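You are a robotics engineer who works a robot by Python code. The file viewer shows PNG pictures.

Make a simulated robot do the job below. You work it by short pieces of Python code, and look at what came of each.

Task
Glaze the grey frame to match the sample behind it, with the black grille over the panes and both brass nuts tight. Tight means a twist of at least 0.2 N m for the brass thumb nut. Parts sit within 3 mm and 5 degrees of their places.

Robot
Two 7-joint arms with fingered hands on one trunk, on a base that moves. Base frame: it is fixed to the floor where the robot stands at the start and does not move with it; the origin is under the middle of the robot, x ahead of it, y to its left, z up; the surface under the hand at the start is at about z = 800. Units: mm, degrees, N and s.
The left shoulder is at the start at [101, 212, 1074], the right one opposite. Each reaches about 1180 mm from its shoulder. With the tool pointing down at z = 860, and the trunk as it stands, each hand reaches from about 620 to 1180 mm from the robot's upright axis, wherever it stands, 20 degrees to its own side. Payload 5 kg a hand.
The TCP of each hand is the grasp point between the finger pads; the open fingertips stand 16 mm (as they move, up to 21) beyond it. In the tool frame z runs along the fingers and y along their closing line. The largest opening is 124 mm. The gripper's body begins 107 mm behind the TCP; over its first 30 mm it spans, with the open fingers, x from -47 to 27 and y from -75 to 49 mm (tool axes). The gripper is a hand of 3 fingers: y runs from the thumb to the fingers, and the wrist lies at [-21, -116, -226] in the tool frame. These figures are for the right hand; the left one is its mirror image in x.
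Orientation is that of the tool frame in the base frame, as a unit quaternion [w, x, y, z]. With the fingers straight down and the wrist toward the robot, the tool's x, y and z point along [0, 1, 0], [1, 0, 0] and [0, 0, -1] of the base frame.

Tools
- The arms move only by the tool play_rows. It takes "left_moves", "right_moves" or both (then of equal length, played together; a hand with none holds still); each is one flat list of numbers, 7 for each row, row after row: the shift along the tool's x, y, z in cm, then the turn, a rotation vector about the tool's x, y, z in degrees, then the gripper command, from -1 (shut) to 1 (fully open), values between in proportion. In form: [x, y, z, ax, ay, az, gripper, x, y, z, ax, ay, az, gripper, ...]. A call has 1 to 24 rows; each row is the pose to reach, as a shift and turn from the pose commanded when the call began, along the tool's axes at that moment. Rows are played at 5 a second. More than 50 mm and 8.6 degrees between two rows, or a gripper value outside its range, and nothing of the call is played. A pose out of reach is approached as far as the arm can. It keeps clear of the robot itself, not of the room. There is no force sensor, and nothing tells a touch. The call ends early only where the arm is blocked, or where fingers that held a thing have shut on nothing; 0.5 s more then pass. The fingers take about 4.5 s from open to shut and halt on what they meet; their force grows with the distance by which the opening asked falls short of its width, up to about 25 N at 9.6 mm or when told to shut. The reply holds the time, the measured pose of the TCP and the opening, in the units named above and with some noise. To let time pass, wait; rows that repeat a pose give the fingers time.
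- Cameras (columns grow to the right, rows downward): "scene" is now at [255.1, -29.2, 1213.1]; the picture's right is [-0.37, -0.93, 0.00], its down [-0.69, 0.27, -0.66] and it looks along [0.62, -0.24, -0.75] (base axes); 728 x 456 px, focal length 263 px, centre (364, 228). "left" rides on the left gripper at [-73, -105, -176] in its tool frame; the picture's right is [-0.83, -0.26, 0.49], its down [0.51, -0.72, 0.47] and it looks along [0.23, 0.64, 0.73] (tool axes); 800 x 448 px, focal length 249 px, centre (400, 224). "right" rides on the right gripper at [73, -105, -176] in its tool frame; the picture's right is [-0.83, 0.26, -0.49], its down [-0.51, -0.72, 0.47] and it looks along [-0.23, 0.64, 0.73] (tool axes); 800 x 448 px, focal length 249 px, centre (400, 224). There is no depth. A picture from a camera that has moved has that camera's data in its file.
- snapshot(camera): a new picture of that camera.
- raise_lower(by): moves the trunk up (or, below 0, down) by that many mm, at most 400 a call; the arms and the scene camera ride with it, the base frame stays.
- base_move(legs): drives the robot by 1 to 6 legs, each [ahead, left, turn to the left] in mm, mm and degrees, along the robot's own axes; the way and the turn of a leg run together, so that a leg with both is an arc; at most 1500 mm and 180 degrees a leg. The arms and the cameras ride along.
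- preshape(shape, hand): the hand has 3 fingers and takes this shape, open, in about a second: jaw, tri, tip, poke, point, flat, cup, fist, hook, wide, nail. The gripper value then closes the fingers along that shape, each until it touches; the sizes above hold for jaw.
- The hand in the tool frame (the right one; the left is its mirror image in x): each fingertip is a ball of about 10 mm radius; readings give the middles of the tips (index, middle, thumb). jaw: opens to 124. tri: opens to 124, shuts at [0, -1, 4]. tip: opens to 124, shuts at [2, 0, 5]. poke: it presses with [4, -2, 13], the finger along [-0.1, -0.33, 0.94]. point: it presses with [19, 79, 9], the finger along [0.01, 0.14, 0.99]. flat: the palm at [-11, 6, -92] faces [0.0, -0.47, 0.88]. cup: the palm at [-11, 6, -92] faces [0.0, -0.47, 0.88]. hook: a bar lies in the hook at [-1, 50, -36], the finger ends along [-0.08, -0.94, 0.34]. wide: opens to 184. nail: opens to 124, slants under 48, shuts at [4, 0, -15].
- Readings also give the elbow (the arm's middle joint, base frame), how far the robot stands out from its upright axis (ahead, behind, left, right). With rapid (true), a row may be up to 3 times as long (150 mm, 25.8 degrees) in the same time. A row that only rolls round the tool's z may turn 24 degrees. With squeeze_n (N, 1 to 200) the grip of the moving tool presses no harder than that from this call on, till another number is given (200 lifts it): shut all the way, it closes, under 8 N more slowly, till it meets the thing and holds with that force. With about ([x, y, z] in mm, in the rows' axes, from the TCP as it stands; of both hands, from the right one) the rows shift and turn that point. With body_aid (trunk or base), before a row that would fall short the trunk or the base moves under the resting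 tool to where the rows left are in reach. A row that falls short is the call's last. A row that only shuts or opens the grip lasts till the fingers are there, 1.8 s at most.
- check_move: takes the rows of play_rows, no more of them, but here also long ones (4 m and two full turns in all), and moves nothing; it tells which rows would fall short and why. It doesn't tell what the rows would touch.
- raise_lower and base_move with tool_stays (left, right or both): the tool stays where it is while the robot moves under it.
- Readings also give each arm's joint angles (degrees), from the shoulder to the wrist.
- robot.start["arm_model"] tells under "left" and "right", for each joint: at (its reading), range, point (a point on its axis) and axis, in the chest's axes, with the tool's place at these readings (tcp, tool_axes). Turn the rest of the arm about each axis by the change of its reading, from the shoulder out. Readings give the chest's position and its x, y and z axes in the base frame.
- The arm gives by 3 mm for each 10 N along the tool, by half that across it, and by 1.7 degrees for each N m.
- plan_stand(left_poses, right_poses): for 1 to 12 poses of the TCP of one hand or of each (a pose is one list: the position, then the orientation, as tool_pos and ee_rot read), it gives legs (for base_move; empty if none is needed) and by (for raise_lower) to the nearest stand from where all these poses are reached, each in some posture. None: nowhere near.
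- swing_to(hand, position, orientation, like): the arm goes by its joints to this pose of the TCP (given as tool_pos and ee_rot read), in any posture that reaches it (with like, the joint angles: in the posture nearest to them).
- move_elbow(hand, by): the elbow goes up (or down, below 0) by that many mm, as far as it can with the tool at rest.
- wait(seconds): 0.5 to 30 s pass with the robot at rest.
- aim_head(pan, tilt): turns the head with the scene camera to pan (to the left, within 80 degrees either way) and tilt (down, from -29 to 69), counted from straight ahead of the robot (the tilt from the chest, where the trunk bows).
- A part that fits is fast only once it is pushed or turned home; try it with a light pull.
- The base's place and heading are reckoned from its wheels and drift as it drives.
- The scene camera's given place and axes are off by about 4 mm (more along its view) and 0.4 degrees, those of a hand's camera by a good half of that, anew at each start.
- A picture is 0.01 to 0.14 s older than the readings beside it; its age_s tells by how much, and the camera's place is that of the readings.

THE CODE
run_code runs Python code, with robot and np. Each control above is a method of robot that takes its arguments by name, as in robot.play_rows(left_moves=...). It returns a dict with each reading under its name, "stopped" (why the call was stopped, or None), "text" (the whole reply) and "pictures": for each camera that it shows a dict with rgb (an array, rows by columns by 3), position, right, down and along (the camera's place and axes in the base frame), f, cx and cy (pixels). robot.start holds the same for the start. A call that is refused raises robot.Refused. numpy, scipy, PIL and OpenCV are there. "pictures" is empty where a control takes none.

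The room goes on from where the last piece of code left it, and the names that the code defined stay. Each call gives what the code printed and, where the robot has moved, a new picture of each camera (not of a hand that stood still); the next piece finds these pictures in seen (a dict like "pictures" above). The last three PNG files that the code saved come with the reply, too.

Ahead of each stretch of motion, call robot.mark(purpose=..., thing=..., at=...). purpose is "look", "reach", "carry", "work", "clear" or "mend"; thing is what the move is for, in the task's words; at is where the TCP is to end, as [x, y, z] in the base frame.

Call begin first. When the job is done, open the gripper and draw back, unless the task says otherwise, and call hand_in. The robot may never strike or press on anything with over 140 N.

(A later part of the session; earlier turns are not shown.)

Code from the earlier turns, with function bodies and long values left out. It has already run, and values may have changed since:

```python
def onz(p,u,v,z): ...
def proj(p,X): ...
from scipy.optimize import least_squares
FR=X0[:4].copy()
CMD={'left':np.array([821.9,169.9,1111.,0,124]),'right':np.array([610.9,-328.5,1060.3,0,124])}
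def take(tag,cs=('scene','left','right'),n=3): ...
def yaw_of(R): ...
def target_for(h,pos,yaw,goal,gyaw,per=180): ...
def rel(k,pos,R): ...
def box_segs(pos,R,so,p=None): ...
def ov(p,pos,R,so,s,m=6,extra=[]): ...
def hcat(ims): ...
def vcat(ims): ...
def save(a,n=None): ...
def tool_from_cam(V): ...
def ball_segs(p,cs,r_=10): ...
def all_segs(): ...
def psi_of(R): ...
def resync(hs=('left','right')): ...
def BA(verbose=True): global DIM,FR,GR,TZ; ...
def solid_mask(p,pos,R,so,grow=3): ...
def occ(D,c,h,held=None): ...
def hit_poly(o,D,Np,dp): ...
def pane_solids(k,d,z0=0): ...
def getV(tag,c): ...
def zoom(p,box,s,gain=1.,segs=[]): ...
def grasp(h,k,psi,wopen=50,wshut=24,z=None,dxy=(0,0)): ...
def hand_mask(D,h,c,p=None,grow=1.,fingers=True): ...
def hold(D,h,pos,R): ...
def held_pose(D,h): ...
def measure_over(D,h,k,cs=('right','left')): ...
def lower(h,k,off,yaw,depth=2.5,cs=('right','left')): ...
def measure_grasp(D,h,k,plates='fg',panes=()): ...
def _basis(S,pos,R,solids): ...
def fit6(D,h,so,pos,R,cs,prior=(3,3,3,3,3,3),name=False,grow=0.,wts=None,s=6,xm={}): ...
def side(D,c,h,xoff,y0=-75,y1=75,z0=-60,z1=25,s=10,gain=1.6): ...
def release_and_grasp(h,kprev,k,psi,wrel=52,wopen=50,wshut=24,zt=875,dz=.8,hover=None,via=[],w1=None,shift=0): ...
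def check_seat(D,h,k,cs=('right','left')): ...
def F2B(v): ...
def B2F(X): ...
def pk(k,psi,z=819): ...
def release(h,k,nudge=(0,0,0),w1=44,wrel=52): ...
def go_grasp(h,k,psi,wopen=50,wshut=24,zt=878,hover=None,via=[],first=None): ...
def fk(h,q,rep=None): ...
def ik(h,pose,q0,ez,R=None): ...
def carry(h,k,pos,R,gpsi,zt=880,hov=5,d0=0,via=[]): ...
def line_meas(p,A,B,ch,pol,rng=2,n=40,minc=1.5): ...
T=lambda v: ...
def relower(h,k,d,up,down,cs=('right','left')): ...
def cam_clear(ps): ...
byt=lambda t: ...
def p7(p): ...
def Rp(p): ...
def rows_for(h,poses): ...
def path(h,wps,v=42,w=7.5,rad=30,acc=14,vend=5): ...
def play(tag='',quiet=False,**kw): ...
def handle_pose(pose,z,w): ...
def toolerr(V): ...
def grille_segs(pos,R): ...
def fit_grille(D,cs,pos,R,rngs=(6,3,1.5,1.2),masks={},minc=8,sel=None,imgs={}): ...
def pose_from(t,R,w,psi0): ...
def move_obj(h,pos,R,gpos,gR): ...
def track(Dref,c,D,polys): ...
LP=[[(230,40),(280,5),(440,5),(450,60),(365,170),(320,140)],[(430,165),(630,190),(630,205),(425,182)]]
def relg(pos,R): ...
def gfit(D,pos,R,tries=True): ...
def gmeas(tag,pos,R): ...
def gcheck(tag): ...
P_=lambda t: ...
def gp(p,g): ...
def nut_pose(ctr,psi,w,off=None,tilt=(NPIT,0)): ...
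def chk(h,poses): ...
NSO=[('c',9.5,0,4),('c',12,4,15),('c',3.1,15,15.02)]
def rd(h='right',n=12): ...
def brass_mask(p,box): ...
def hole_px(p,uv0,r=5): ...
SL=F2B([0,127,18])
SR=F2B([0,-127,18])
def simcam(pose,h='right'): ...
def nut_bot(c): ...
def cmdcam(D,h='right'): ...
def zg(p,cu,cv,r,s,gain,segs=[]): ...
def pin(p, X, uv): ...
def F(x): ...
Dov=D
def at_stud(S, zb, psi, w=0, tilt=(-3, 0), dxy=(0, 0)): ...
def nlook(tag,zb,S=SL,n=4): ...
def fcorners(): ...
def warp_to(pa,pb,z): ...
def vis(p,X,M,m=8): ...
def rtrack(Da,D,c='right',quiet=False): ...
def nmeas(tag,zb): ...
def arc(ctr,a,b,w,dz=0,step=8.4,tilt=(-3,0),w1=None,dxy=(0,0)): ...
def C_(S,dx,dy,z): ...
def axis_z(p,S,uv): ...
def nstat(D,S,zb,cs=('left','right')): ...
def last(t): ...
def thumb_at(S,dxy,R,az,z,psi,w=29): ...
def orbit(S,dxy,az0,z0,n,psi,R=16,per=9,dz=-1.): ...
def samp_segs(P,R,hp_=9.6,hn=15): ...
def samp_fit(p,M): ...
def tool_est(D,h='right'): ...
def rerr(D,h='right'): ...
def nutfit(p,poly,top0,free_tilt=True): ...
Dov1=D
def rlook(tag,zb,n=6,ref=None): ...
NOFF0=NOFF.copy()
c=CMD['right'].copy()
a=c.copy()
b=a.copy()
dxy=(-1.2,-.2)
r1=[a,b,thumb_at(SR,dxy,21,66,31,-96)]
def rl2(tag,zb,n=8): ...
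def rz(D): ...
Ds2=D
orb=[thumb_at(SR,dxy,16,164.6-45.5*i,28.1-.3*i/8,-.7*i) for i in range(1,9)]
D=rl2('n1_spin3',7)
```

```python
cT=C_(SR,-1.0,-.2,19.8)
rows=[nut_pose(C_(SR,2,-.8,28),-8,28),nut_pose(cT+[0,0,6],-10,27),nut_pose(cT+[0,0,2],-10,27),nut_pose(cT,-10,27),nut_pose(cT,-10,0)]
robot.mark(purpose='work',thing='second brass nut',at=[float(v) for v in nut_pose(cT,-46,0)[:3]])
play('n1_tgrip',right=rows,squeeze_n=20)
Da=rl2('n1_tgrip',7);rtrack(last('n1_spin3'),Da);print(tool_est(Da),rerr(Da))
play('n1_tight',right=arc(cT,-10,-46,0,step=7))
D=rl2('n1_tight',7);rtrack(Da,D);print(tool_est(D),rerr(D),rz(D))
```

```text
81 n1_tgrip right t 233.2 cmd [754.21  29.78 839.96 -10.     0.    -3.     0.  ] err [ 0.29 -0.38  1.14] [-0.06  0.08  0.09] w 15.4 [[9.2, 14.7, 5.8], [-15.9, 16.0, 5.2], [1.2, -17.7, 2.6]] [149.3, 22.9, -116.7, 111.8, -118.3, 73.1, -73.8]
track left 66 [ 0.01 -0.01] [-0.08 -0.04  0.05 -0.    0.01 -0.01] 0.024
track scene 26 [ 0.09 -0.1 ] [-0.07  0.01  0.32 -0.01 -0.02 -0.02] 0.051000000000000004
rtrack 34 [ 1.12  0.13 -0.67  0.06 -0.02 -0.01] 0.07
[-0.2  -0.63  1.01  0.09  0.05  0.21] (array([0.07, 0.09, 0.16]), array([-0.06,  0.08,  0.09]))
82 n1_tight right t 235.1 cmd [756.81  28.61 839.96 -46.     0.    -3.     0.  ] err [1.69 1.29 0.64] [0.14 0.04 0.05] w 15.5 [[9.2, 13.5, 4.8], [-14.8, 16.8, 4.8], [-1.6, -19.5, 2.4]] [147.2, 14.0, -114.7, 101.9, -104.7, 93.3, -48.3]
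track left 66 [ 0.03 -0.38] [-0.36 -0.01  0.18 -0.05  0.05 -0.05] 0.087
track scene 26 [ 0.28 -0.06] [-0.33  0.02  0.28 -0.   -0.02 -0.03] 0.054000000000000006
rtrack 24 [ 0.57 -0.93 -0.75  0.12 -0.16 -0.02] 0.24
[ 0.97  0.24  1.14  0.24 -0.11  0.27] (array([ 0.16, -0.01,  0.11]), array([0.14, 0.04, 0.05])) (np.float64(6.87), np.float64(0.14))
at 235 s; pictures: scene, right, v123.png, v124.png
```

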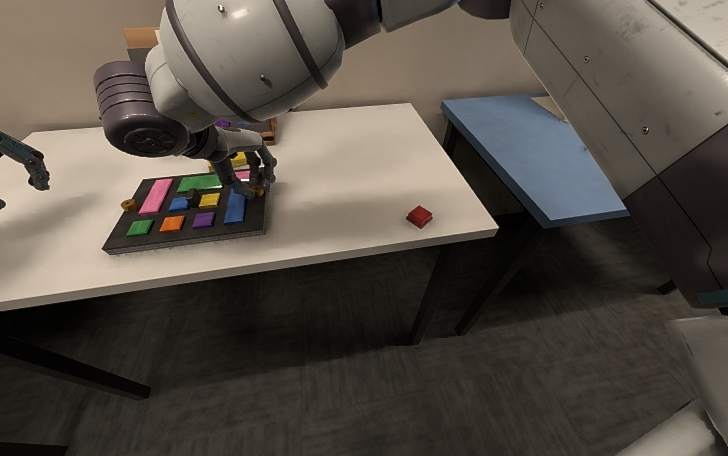

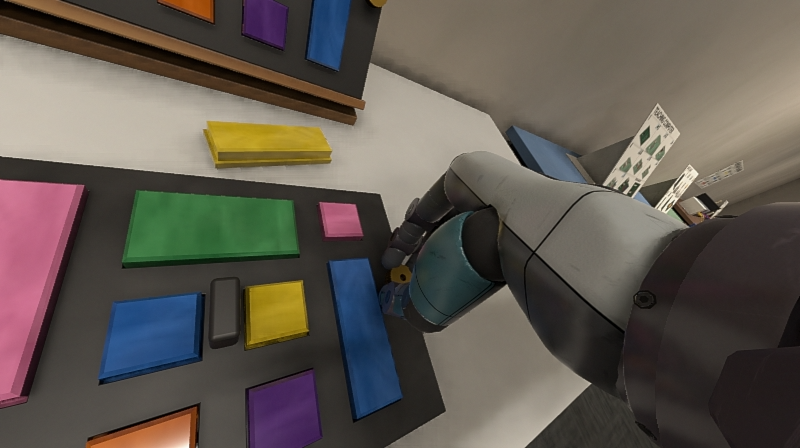

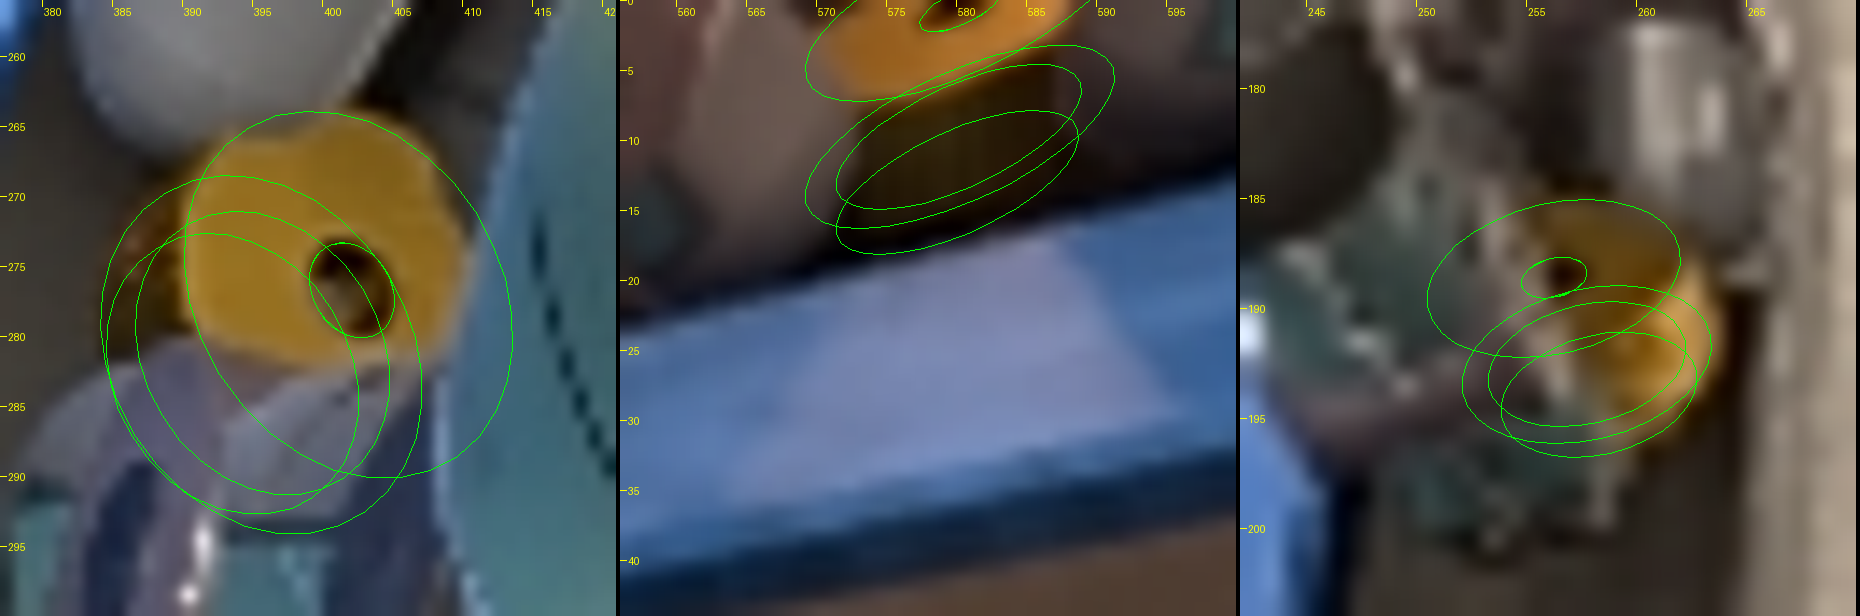

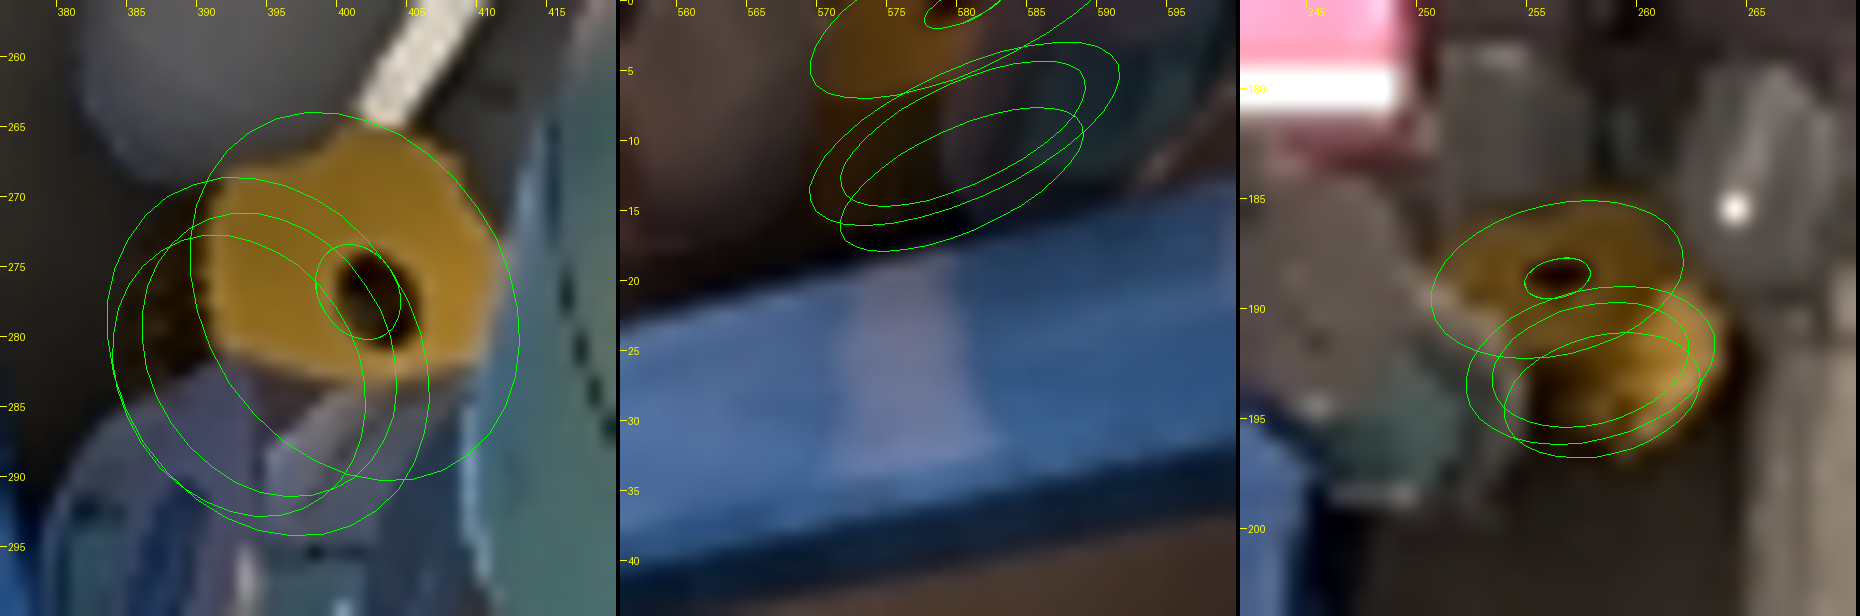

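```python
Dt1=D
rows=[nut_pose(cT,-46,27)]+arc(cT+[0,0,.6],-46,-10,27,dz=-.4)+[nut_pose(cT+[0,0,.2],-10,0)]
play('n1_tgrip2',right=rows,squeeze_n=20)
Da2=rl2('n1_tgrip2',7);rtrack(Da,Da2);print(tool_est(Da2),rerr(Da2),rz(Da2))
play('n1_tight2',right=arc(cT+[0,0,.2],-10,-46,0,step=7,dz=.5))
D=rl2('n1_tight2',7);rtrack(Dt1,D);print(tool_est(D),rerr(D),rz(D))
```

```text
83 n1_tgrip2 right t 239.2 cmd [754.21  29.78 840.16 -10.     0.    -3.     0.  ] err [-0.21  0.22  0.14] [-0.06  0.08  0.18] w 15.6 [[7.6, 15.5, 4.0], [-15.8, 17.8, 4.1], [0.1, -16.5, 2.4]] [149.0, 22.9, -116.5, 111.8, -118.5, 73.4, -74.0]
track left 66 [0.06 0.17] [ 0.05  0.24 -0.37  0.03 -0.   -0.  ] 0.047
track scene 26 [ 0.21 -0.04] [-0.12  0.05 -0.61  0.01 -0.01 -0.02] 0.045
rtrack 34 [ 0.48  0.17 -1.39 -0.04 -0.12 -0.06] 0.05
[-1.13  0.3   0.88 -0.1   0.03  0.3 ] (array([-0.14, -0.07,  0.22]), array([-0.06,  0.08,  0.18])) (np.float64(6.71), np.float64(1.57))
84 n1_tight2 right t 241.1 cmd [756.81  28.61 840.66 -46.     0.    -3.     0.  ] err [-0.51  2.69  0.74] [ 0.18 -0.07  0.31] w 15.4 [[10.3, 12.0, 3.1], [-15.3, 18.6, 4.1], [-0.3, -16.4, 3.1]] [147.2, 13.8, -114.7, 102.0, -104.7, 93.4, -48.2]
track left 66 [ 0.14 -0.51] [-0.35  0.3   0.15 -0.05  0.02 -0.06] 0.088
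track scene 26 [0.32 0.01] [-0.24  0.04 -0.05  0.01 -0.03 -0.03] 0.063
rtrack 28 [-0.83  0.68 -2.15  0.13 -0.18 -0.18] 0.09
[-0.21  2.38  0.65  0.06 -0.05  0.56] (array([ 0.02, -0.04,  0.28]), array([ 0.18, -0.07,  0.31])) (np.float64(6.53), np.float64(0.21))
at 241 s; pictures: scene, v125.png, v126.png
```

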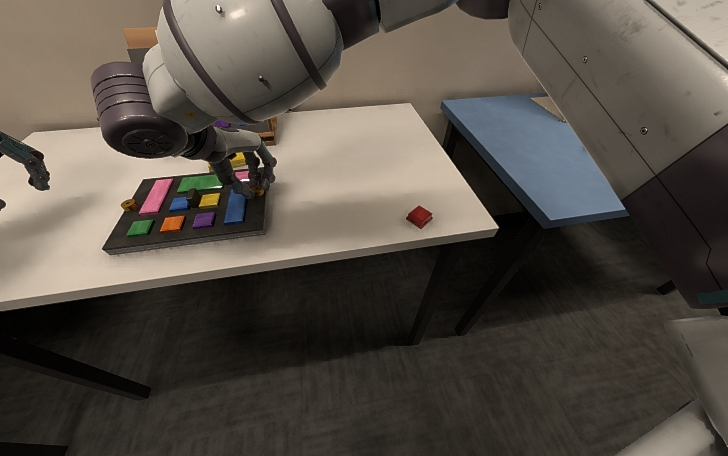

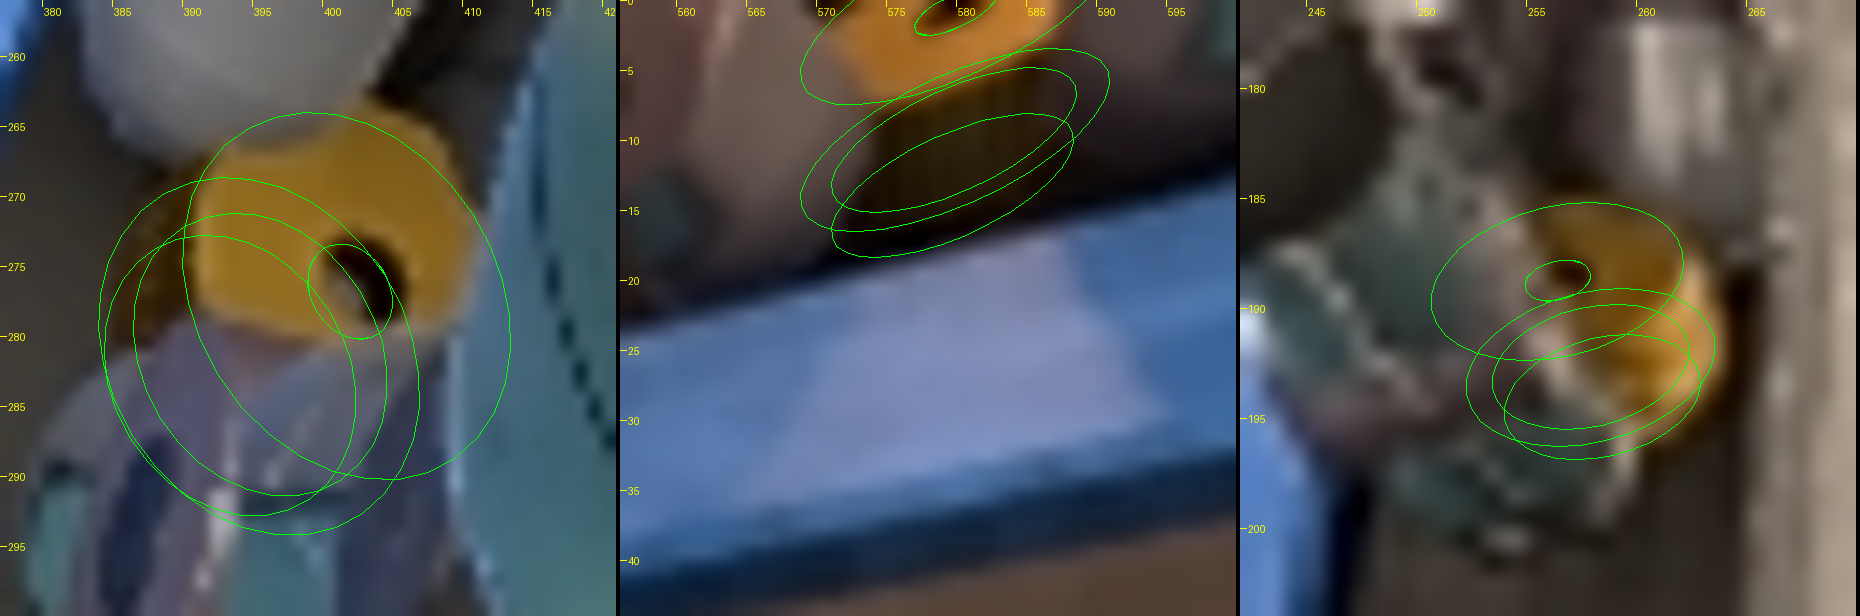

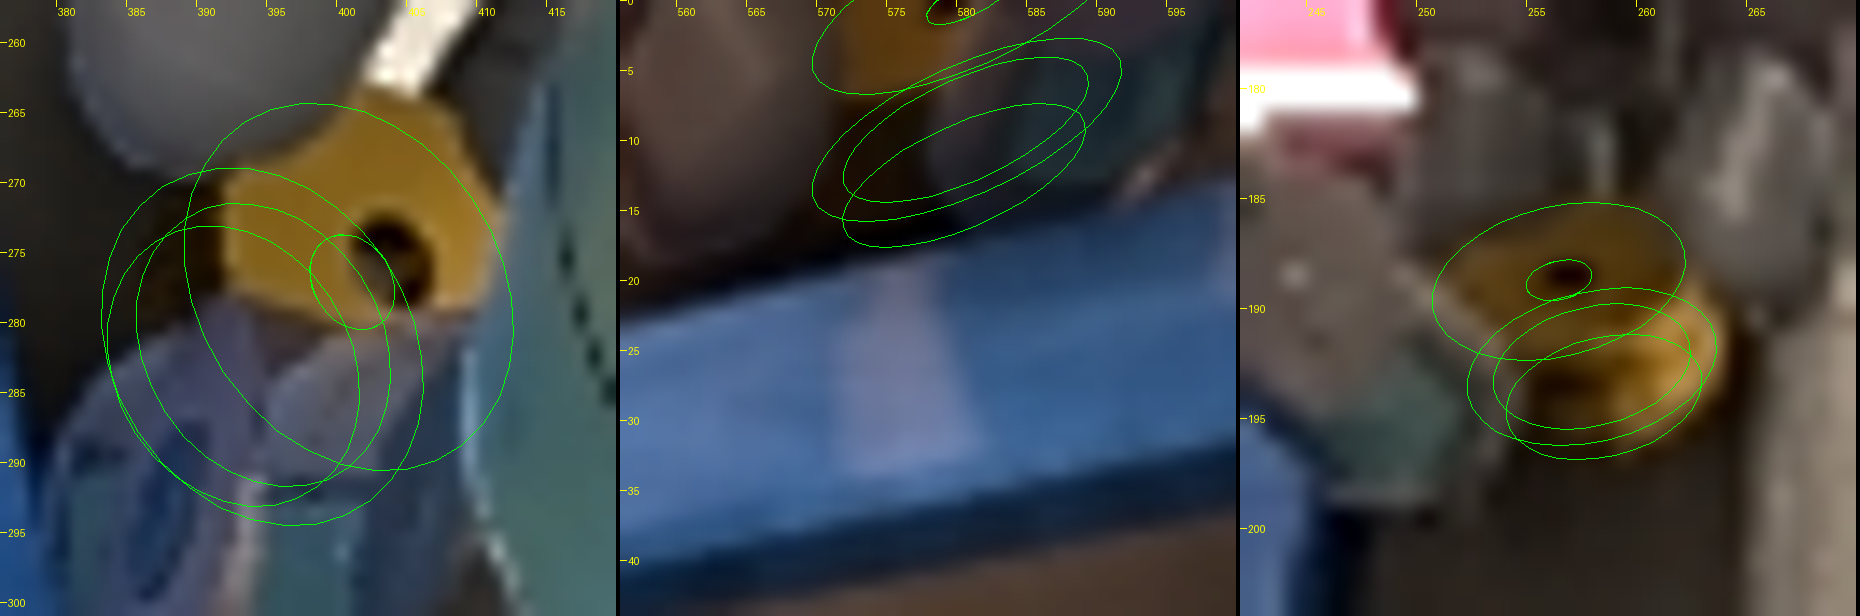

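```python
Dt3=D
c=CMD['right'].copy();c[4]=27
play('n1_rel',right=[c])
D=rl2('n1_rel',7);rtrack(Dt3,D);print(tool_est(D),rerr(D),rz(D));print('spring-back',tool_est(Dt3)-tool_est(D),'first',tool_est(Dt1)-tool_est(D))
```

```text
85 n1_rel right t 242.6 cmd [756.81  28.61 840.66 -46.    27.    -3.     0.  ] err [ 0.19 -0.31  1.34] [-0.17 -0.1  -0.06] w 27.4 [[9.9, 18.0, 3.7], [-16.3, 22.4, 5.1], [-1.1, -22.7, 3.0]] [147.3, 13.9, -114.8, 102.0, -104.7, 93.7, -48.1]
track left 66 [-0.09  0.3 ] [-0.11 -0.19 -0.08  0.03  0.02  0.03] 0.057999999999999996
track scene 26 [0.02 0.03] [ 0.02 -0.03 -0.45  0.    0.01  0.02] 0.046
rtrack 27 [ 2.14 -0.73 -0.54  0.08 -0.07  0.01] 0.11
[-0.06 -1.24  1.82 -0.13 -0.2   0.04] (array([-0.15, -0.12, -0.03]), array([-0.17, -0.1 , -0.06])) (np.float64(6.54), np.float64(0.22))
spring-back [-0.14  3.62 -1.17  0.18  0.15  0.52] first [ 1.04  1.48 -0.67  0.36  0.09  0.23]
at 243 s; pictures: scene, right, v127.png
```

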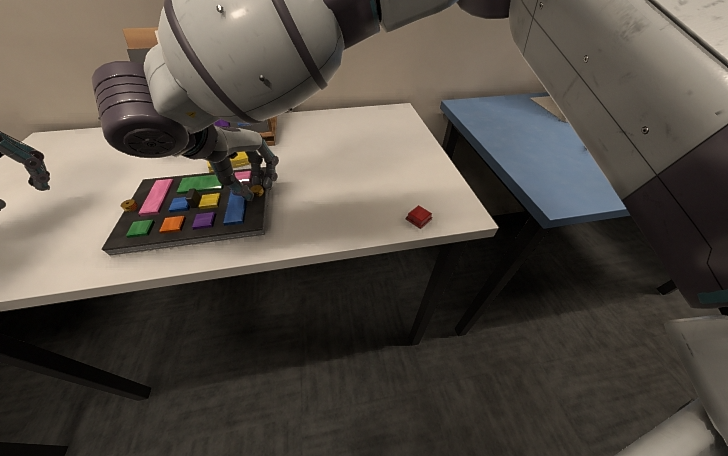

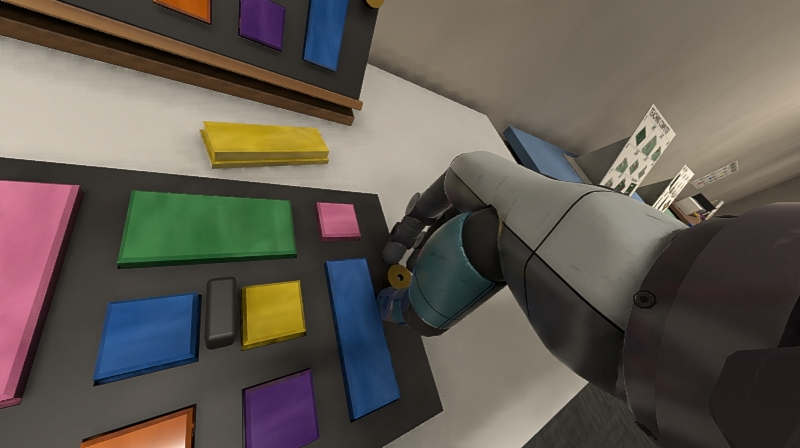

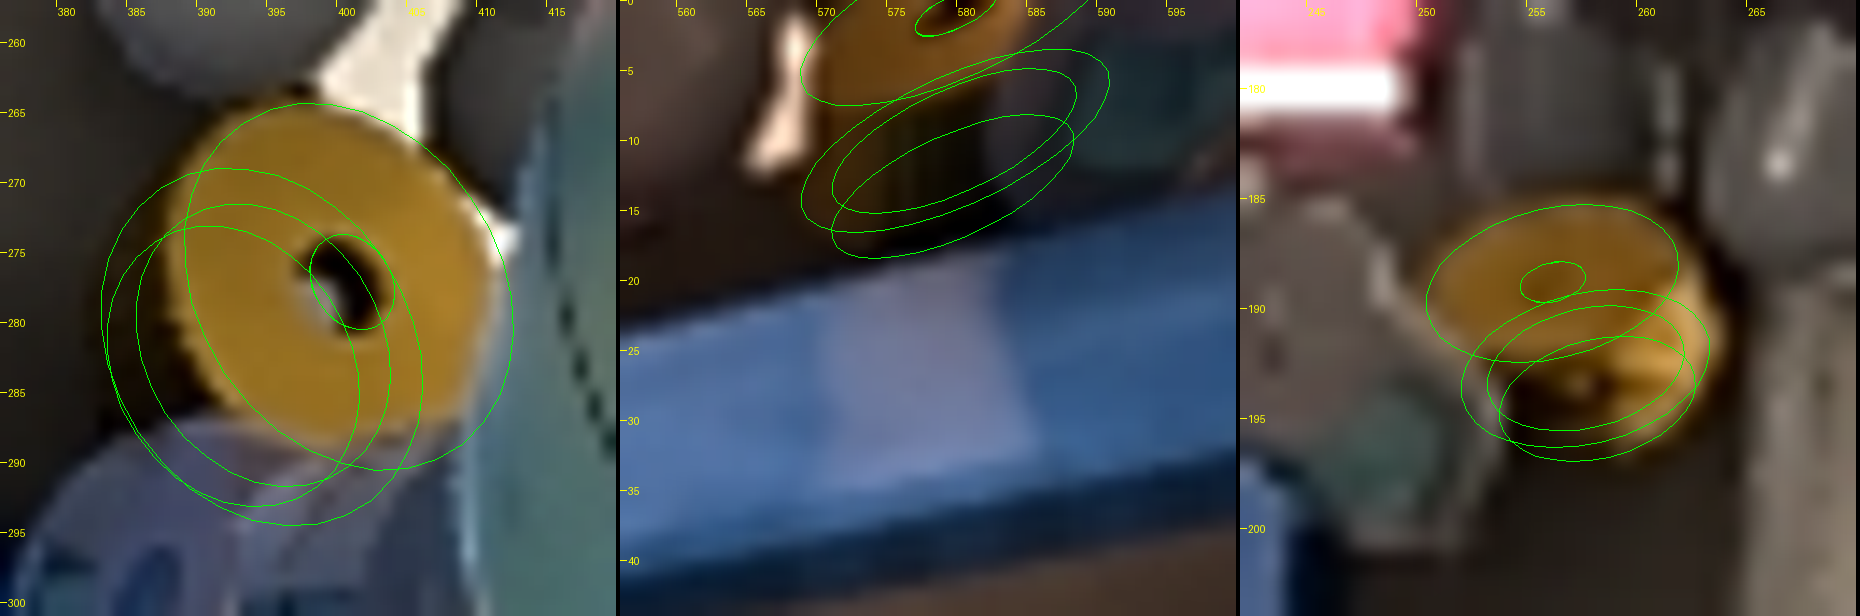

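```python
cU=cT+[.3,.3,-.3]
rows=arc(cT+[0,0,.7],-46,-10,27,dz=-1.,dxy=(.3,.3))+[nut_pose(cU,-10,0)]
play('n1_tight3',right=rows+arc(cU,-10,-45,0,step=7,dz=.5,dxy=(0,.8)),squeeze_n=22)
Dt4=rl2('n1_tight3',7);rtrack(Dt3,Dt4);print(tool_est(Dt4),rerr(Dt4),rz(Dt4))
```

```text
86 n1_tight3 right t 247.0 cmd [757.05  29.77 840.16 -45.     0.    -3.     0.  ] err [-0.25  1.03  1.14] [0.29 0.25 0.28] w 15.1 [[8.4, 11.5, 4.1], [-15.1, 18.0, 5.2], [-5.0, -18.6, 2.5]] [147.7, 14.0, -115.1, 102.3, -104.8, 92.5, -49.0]
track left 66 [ 0.14 -0.16] [-0.26  0.02  0.07 -0.02  0.   -0.03] 0.044
track scene 26 [ 0.15 -0.23] [-0.19  0.05  1.   -0.04 -0.03 -0.02] 0.075
rtrack 29 [ 0.69 -0.61 -0.8  -0.02 -0.15 -0.01] 0.09
[0.16 0.34 0.92 0.19 0.12 0.46] (array([0.06, 0.12, 0.39]), array([0.29, 0.25, 0.28])) (np.float64(6.62), np.float64(0.12))
at 247 s; pictures: scene, right, v128.png
```

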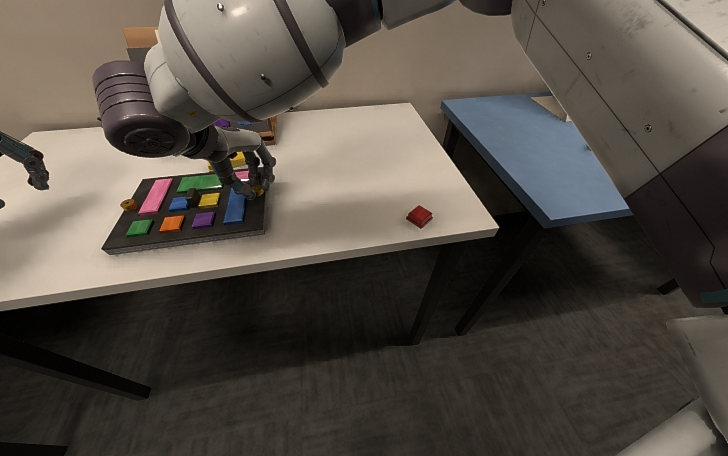

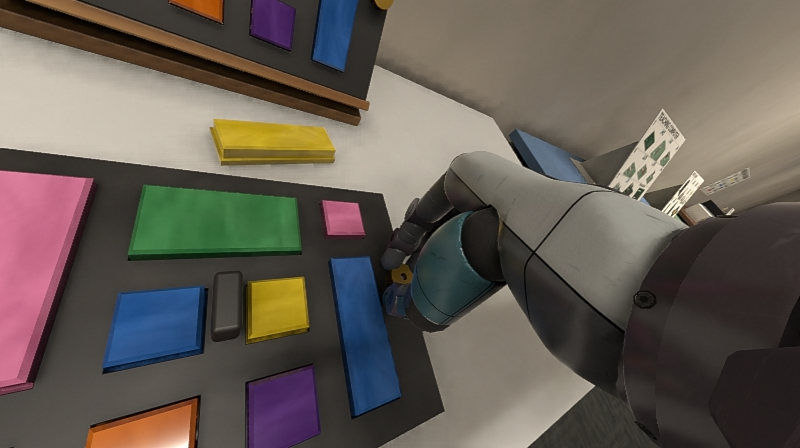

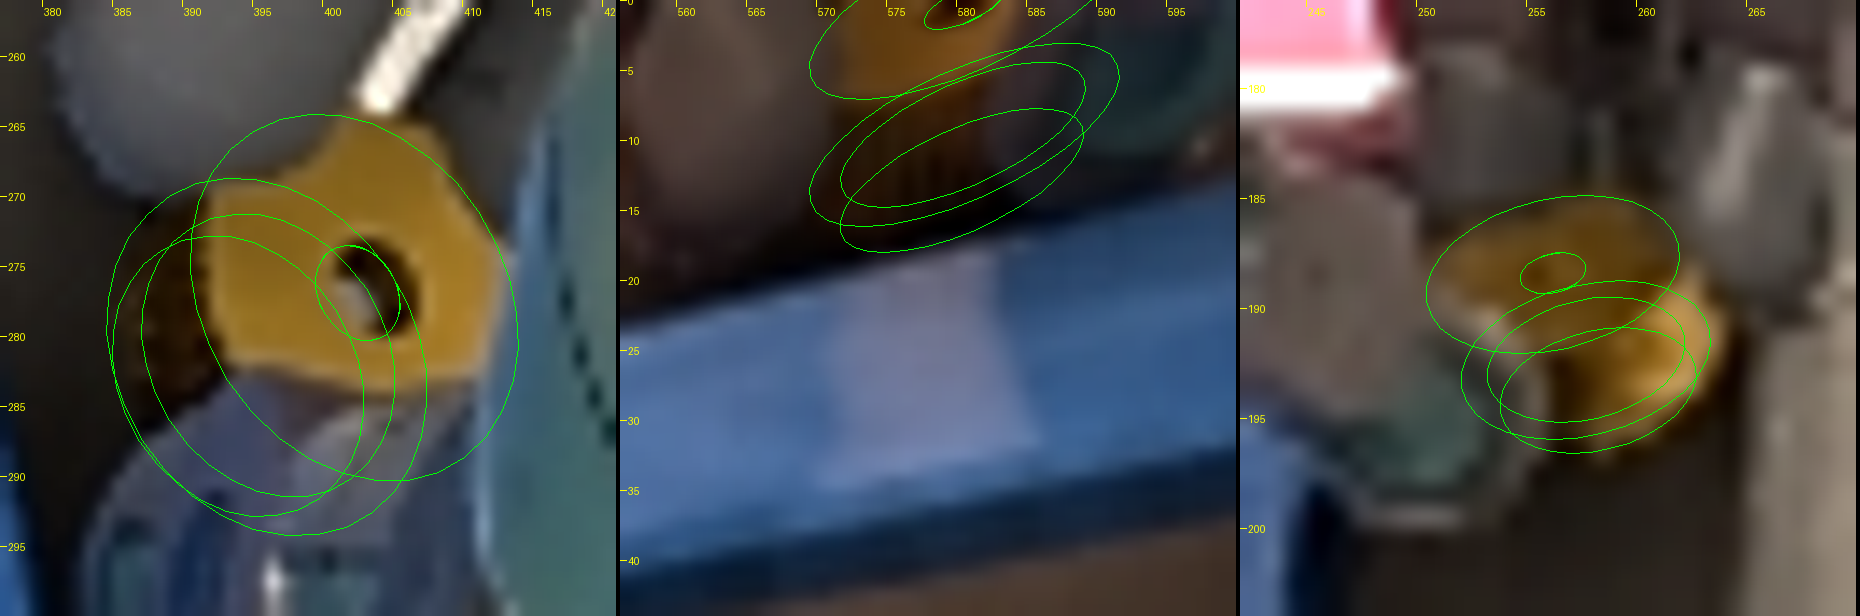

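```python
cV=cU+[0,.8,.5]
play('n1_tight4',right=arc(cV,-45,-58,0,step=6,dz=.2),squeeze_n=30)
Dt5=rl2('n1_tight4',7);rtrack(Dt4,Dt5);print(tool_est(Dt5),rerr(Dt5),rz(Dt5))
```

```text
87 n1_tight4 right t 248.3 cmd [757.75  28.99 840.36 -58.     0.    -3.     0.  ] err [-0.55  2.21  0.74] [-0.07  0.27  1.02] w 14.4 [[11.2, 10.6, 3.2], [-16.2, 17.6, 4.8], [-4.5, -16.8, 1.6]] [146.4, 11.4, -114.3, 97.5, -99.3, 98.3, -41.2]
track left 66 [ 0.07 -0.11] [-0.09  0.03 -0.04 -0.02 -0.   -0.01] 0.046
track scene 26 [ 0.09 -0.26] [-0.65  0.04  0.59 -0.05  0.01 -0.02] 0.046
rtrack 24 [ 0.08 -0.03 -1.72  0.05 -0.08  0.07] 0.24
[0.05 1.28 1.14 0.03 0.15 1.16] (array([-0.02,  0.26,  1.15]), array([-0.07,  0.27,  1.02])) (np.float64(6.79), np.float64(2.14))
at 248 s; pictures: scene, right, v129.png
```

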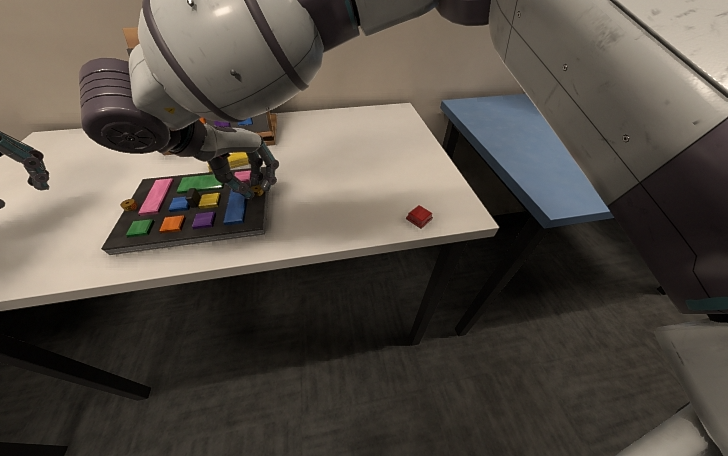

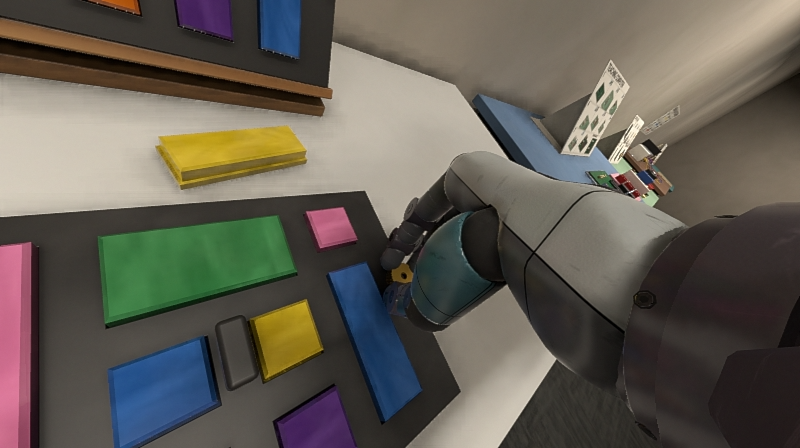

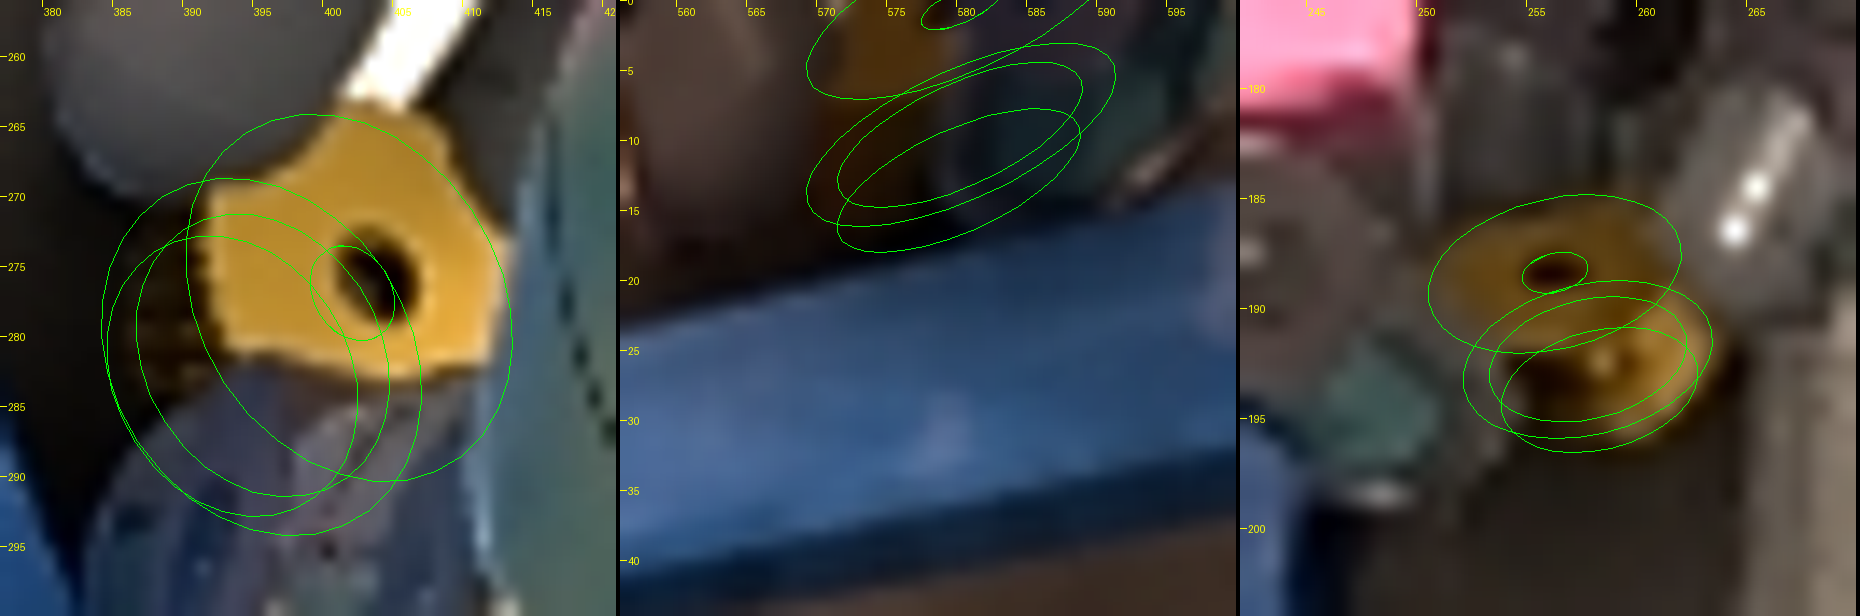

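```python
c=CMD['right'].copy();c[4]=29
sv=CMD['right'].copy();CMD['right']=c.copy()
up=c.copy();up[2]=900;up[4]=36
end=np.array([745,-150,965,-28,50,0,0.])
ps=path('right',[up,end],rad=35);CMD['right']=sv
print(chk('right',[c]+ps),cam_clear(ps))
robot.mark(purpose='clear',thing='second brass nut',at=[float(v) for v in end[:3]])
play('final',right=[c]+ps)
D=rl2('final',7);print(rz(D))
p=D['left_fit'];uv=hole_px(p,proj(p,C_(SL,0,0,22)));print('left nut',axis_z(p,SL,uv))
save(zoom(D['scene'],(85,15,300,265),5,1.2))
save(zoom(D['left_fit'],(190,0,720,215),3.4,1.4))
```

```text
every row is in reach [297.52 168.81 190.92 198.8 ]
88 final right t 251.9 cmd [ 745. -150.  965.  -28.   50.    0.    0.] err [-0.1  0.1  1.5] [-0.1  -0.06 -0.41] w 46.0 [[7.9, 33.8, 5.6], [-15.9, 34.0, 5.0], [0.5, -34.8, 3.9]] [152.7, 42.9, -105.5, 115.5, -108.8, 90.1, -80.8]
track left 66 [-0.    0.05] [-0.34 -0.08  0.13  0.01  0.03 -0.01] 0.041999999999999996
track scene 26 [0.   0.03] [-0.14 -0.02  0.15  0.01  0.   -0.01] 0.034999999999999996
(np.float64(6.87), np.float64(2.19))
left nut (np.float64(7.2), array([ 0.18, -0.05]))
at 252 s; pictures: scene, right, v130.png, v131.png, v132.png
```

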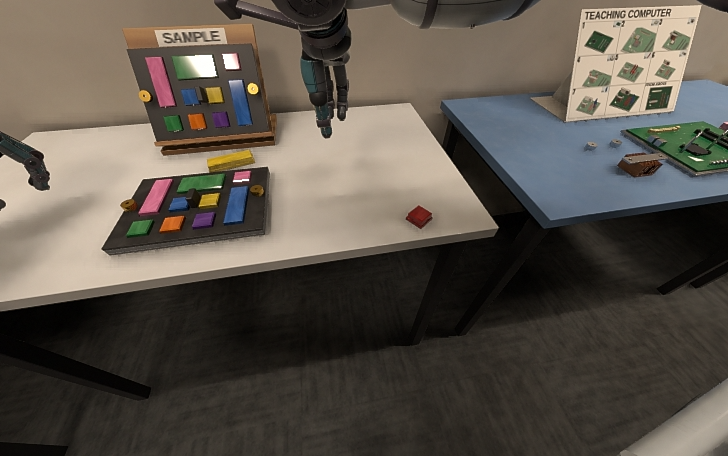

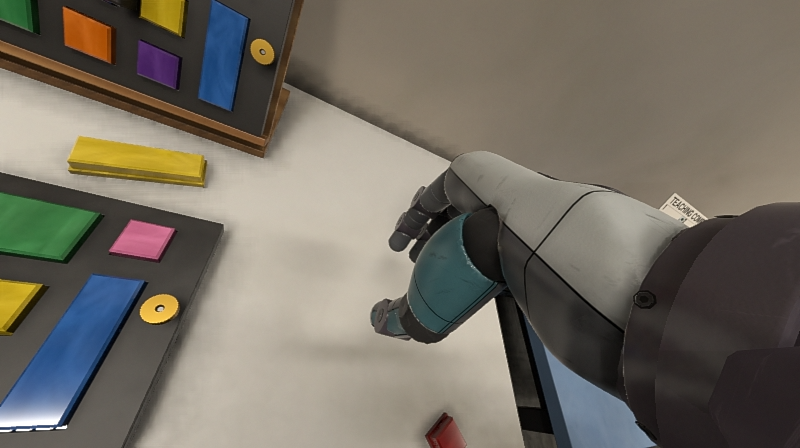

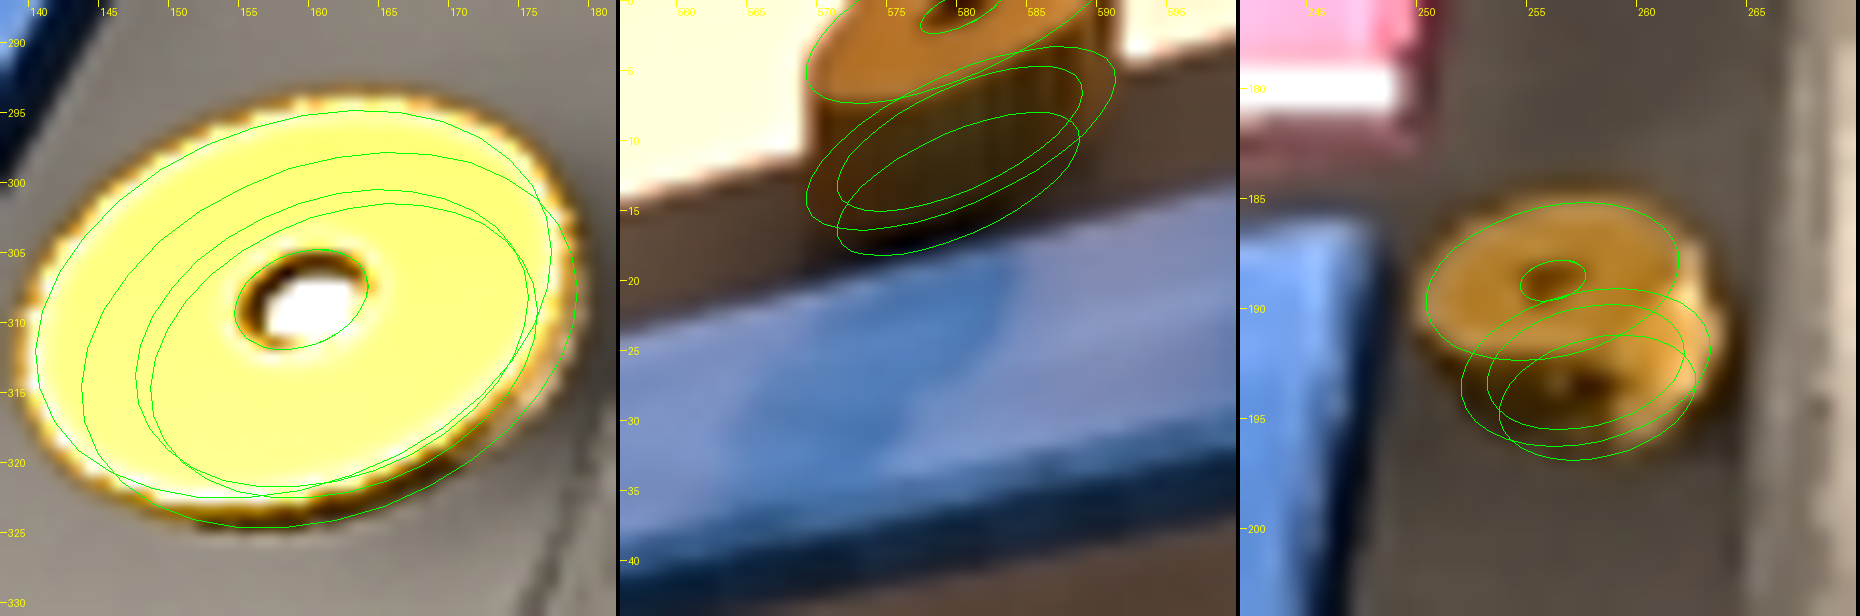

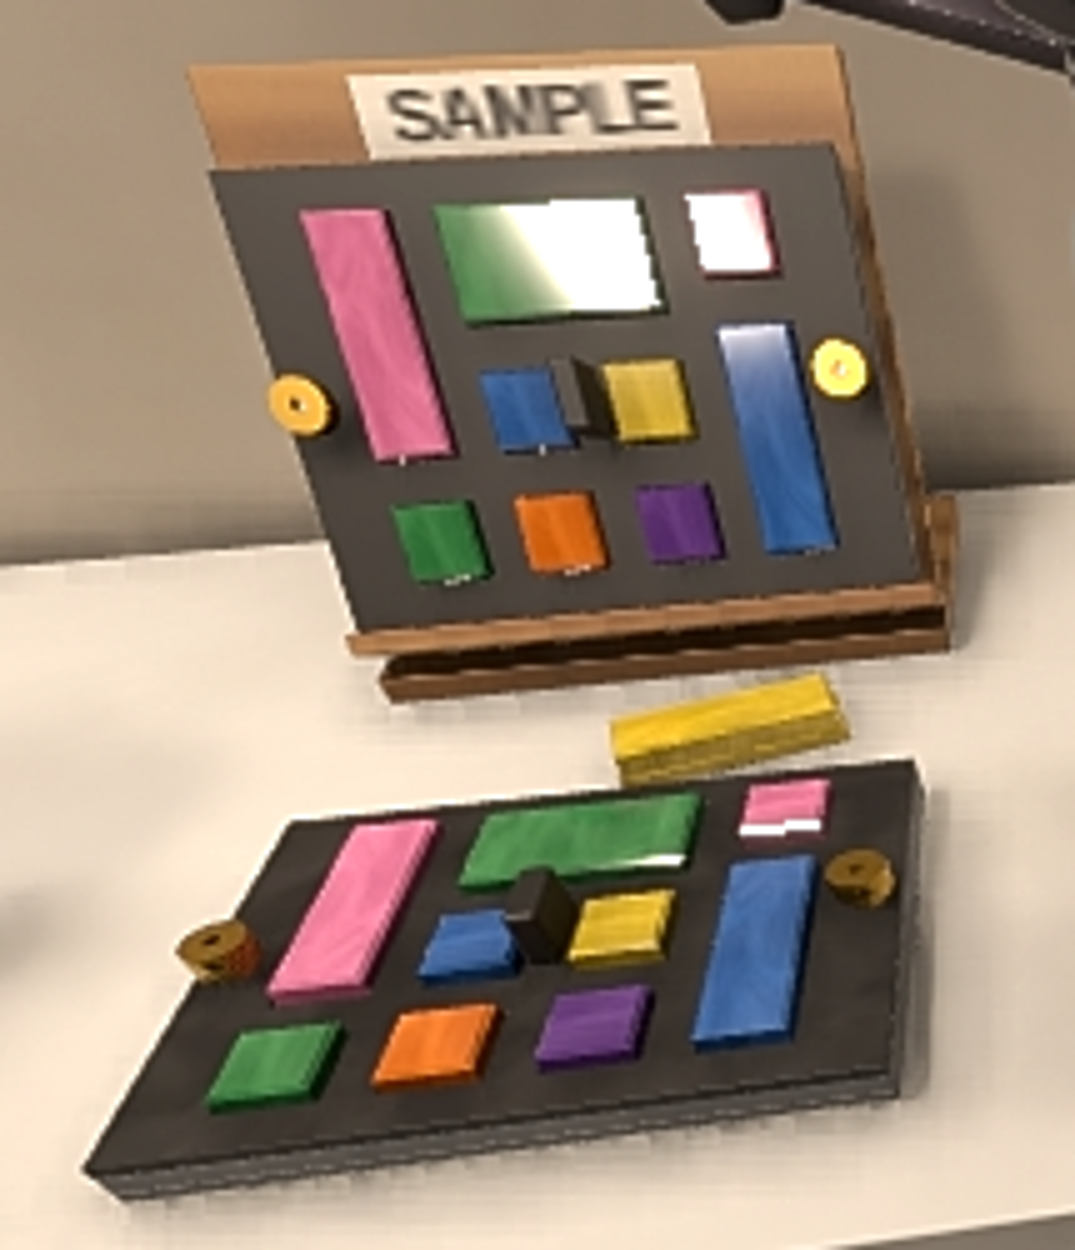

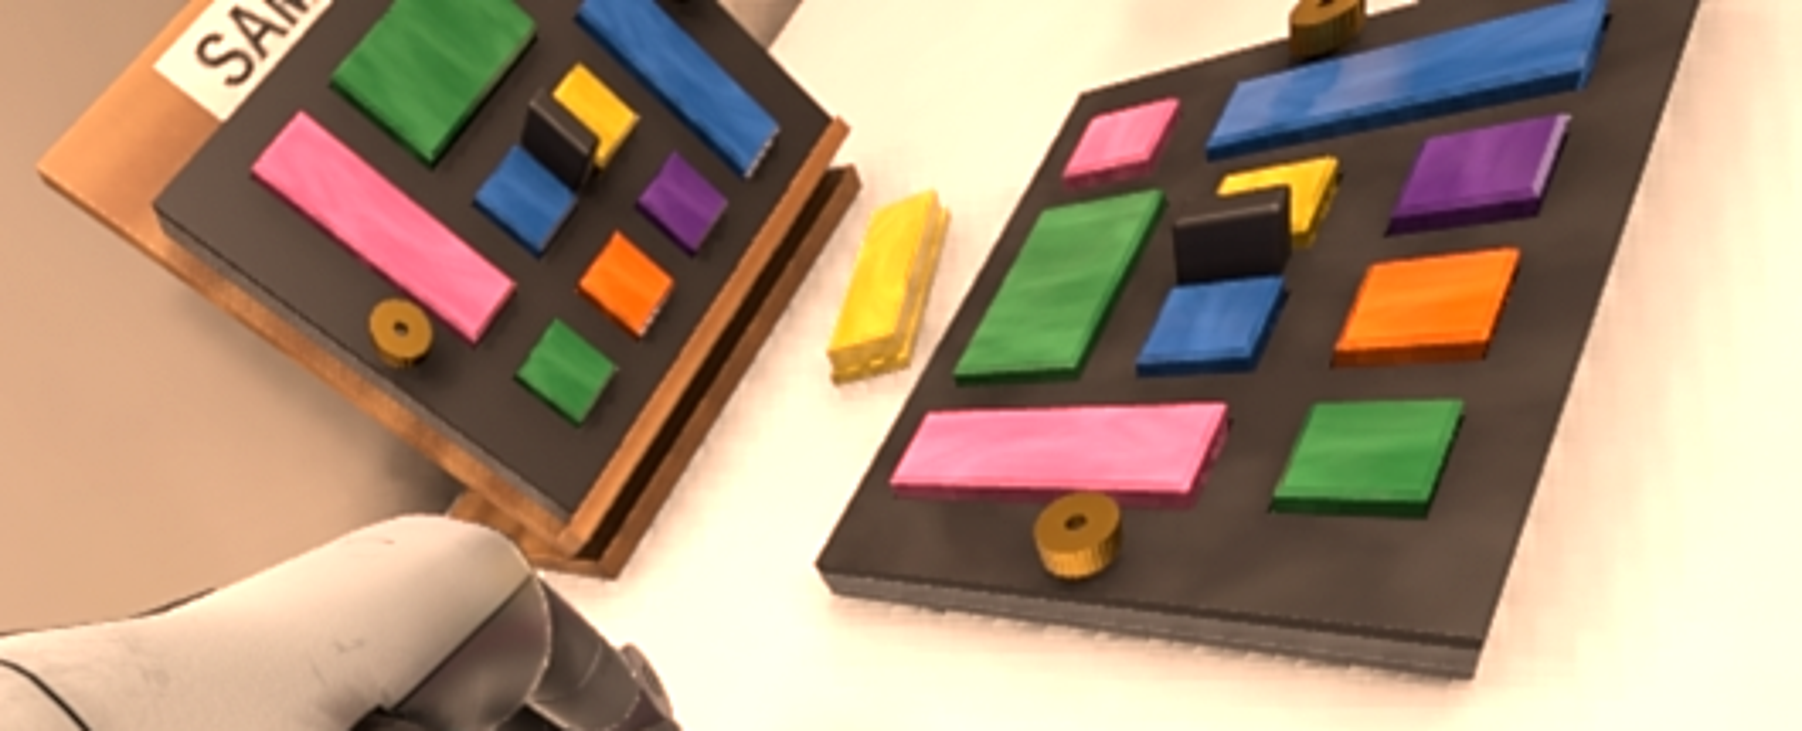

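```python
cT=C_(SL,-1.6,.4,19.0)
g=nut_pose(cT,38,31);c0=CMD['right'].copy()
m1=g.copy();m1[2]=885;m1[4]=34
ps=path('right',[m1,g],rad=28)
gc=g.copy();gc[4]=0
tw=arc(cT,38,0,0,step=7,dxy=(.2,1.4))
print(len(ps),cam_clear(ps),chk('right',ps+[gc]+tw[:23-len(ps)]))
for p_ in ps: print(p_,B2F(p_[:3]))
```

```text
15 [393.01 176.57 196.51 202.66] every row is in reach
[ 745.95 -142.26  963.56  -26.81   49.71   -0.05    0.  ] [  22.67 -293.34  147.39]
[ 748.55 -120.96  959.58  -23.53   48.92   -0.2     0.  ] [  21.26 -271.94  143.42]
[752.81 -86.12 953.08 -18.17  47.62  -0.45   0.  ] [  18.94 -236.91  136.92]
[757.78 -45.47 945.5  -11.91  46.1   -0.73   0.  ] [  16.24 -196.05  129.33]
[762.75  -4.82 937.91  -5.65  44.58  -1.02   0.  ] [  13.54 -155.18  121.75]
[767.72  35.83 930.33   0.61  43.07  -1.3    0.  ] [  10.84 -114.32  114.16]
[772.7   76.48 922.74   6.86  41.55  -1.58   0.  ] [  8.13 -73.45 106.58]
[777.67 117.13 915.16  13.12  40.03  -1.87   0.  ] [  5.43 -32.59  98.99]
[782.64 157.78 907.57  19.38  38.51  -2.15   0.  ] [ 2.73  8.28 91.41]
[787.61 198.44 899.99  25.63  37.    -2.44   0.  ] [ 0.03 49.14 83.82]
[792.58 239.09 892.4   31.89  35.48  -2.72   0.  ] [-2.67 90.   76.24]
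[796.41 270.4  881.04  36.71  33.95  -2.94   0.  ] [ -4.75 121.48  64.88]
[797.43 278.71 858.79  37.99  32.29  -3.     0.  ] [ -5.31 129.83  42.62]
[797.43 278.77 844.11  38.    31.32  -3.     0.  ] [ -5.31 129.89  27.95]
[797.43 278.77 839.16  38.    31.    -3.     0.  ] [ -5.31 129.89  22.99]
at 252 s; pictures: scene
```

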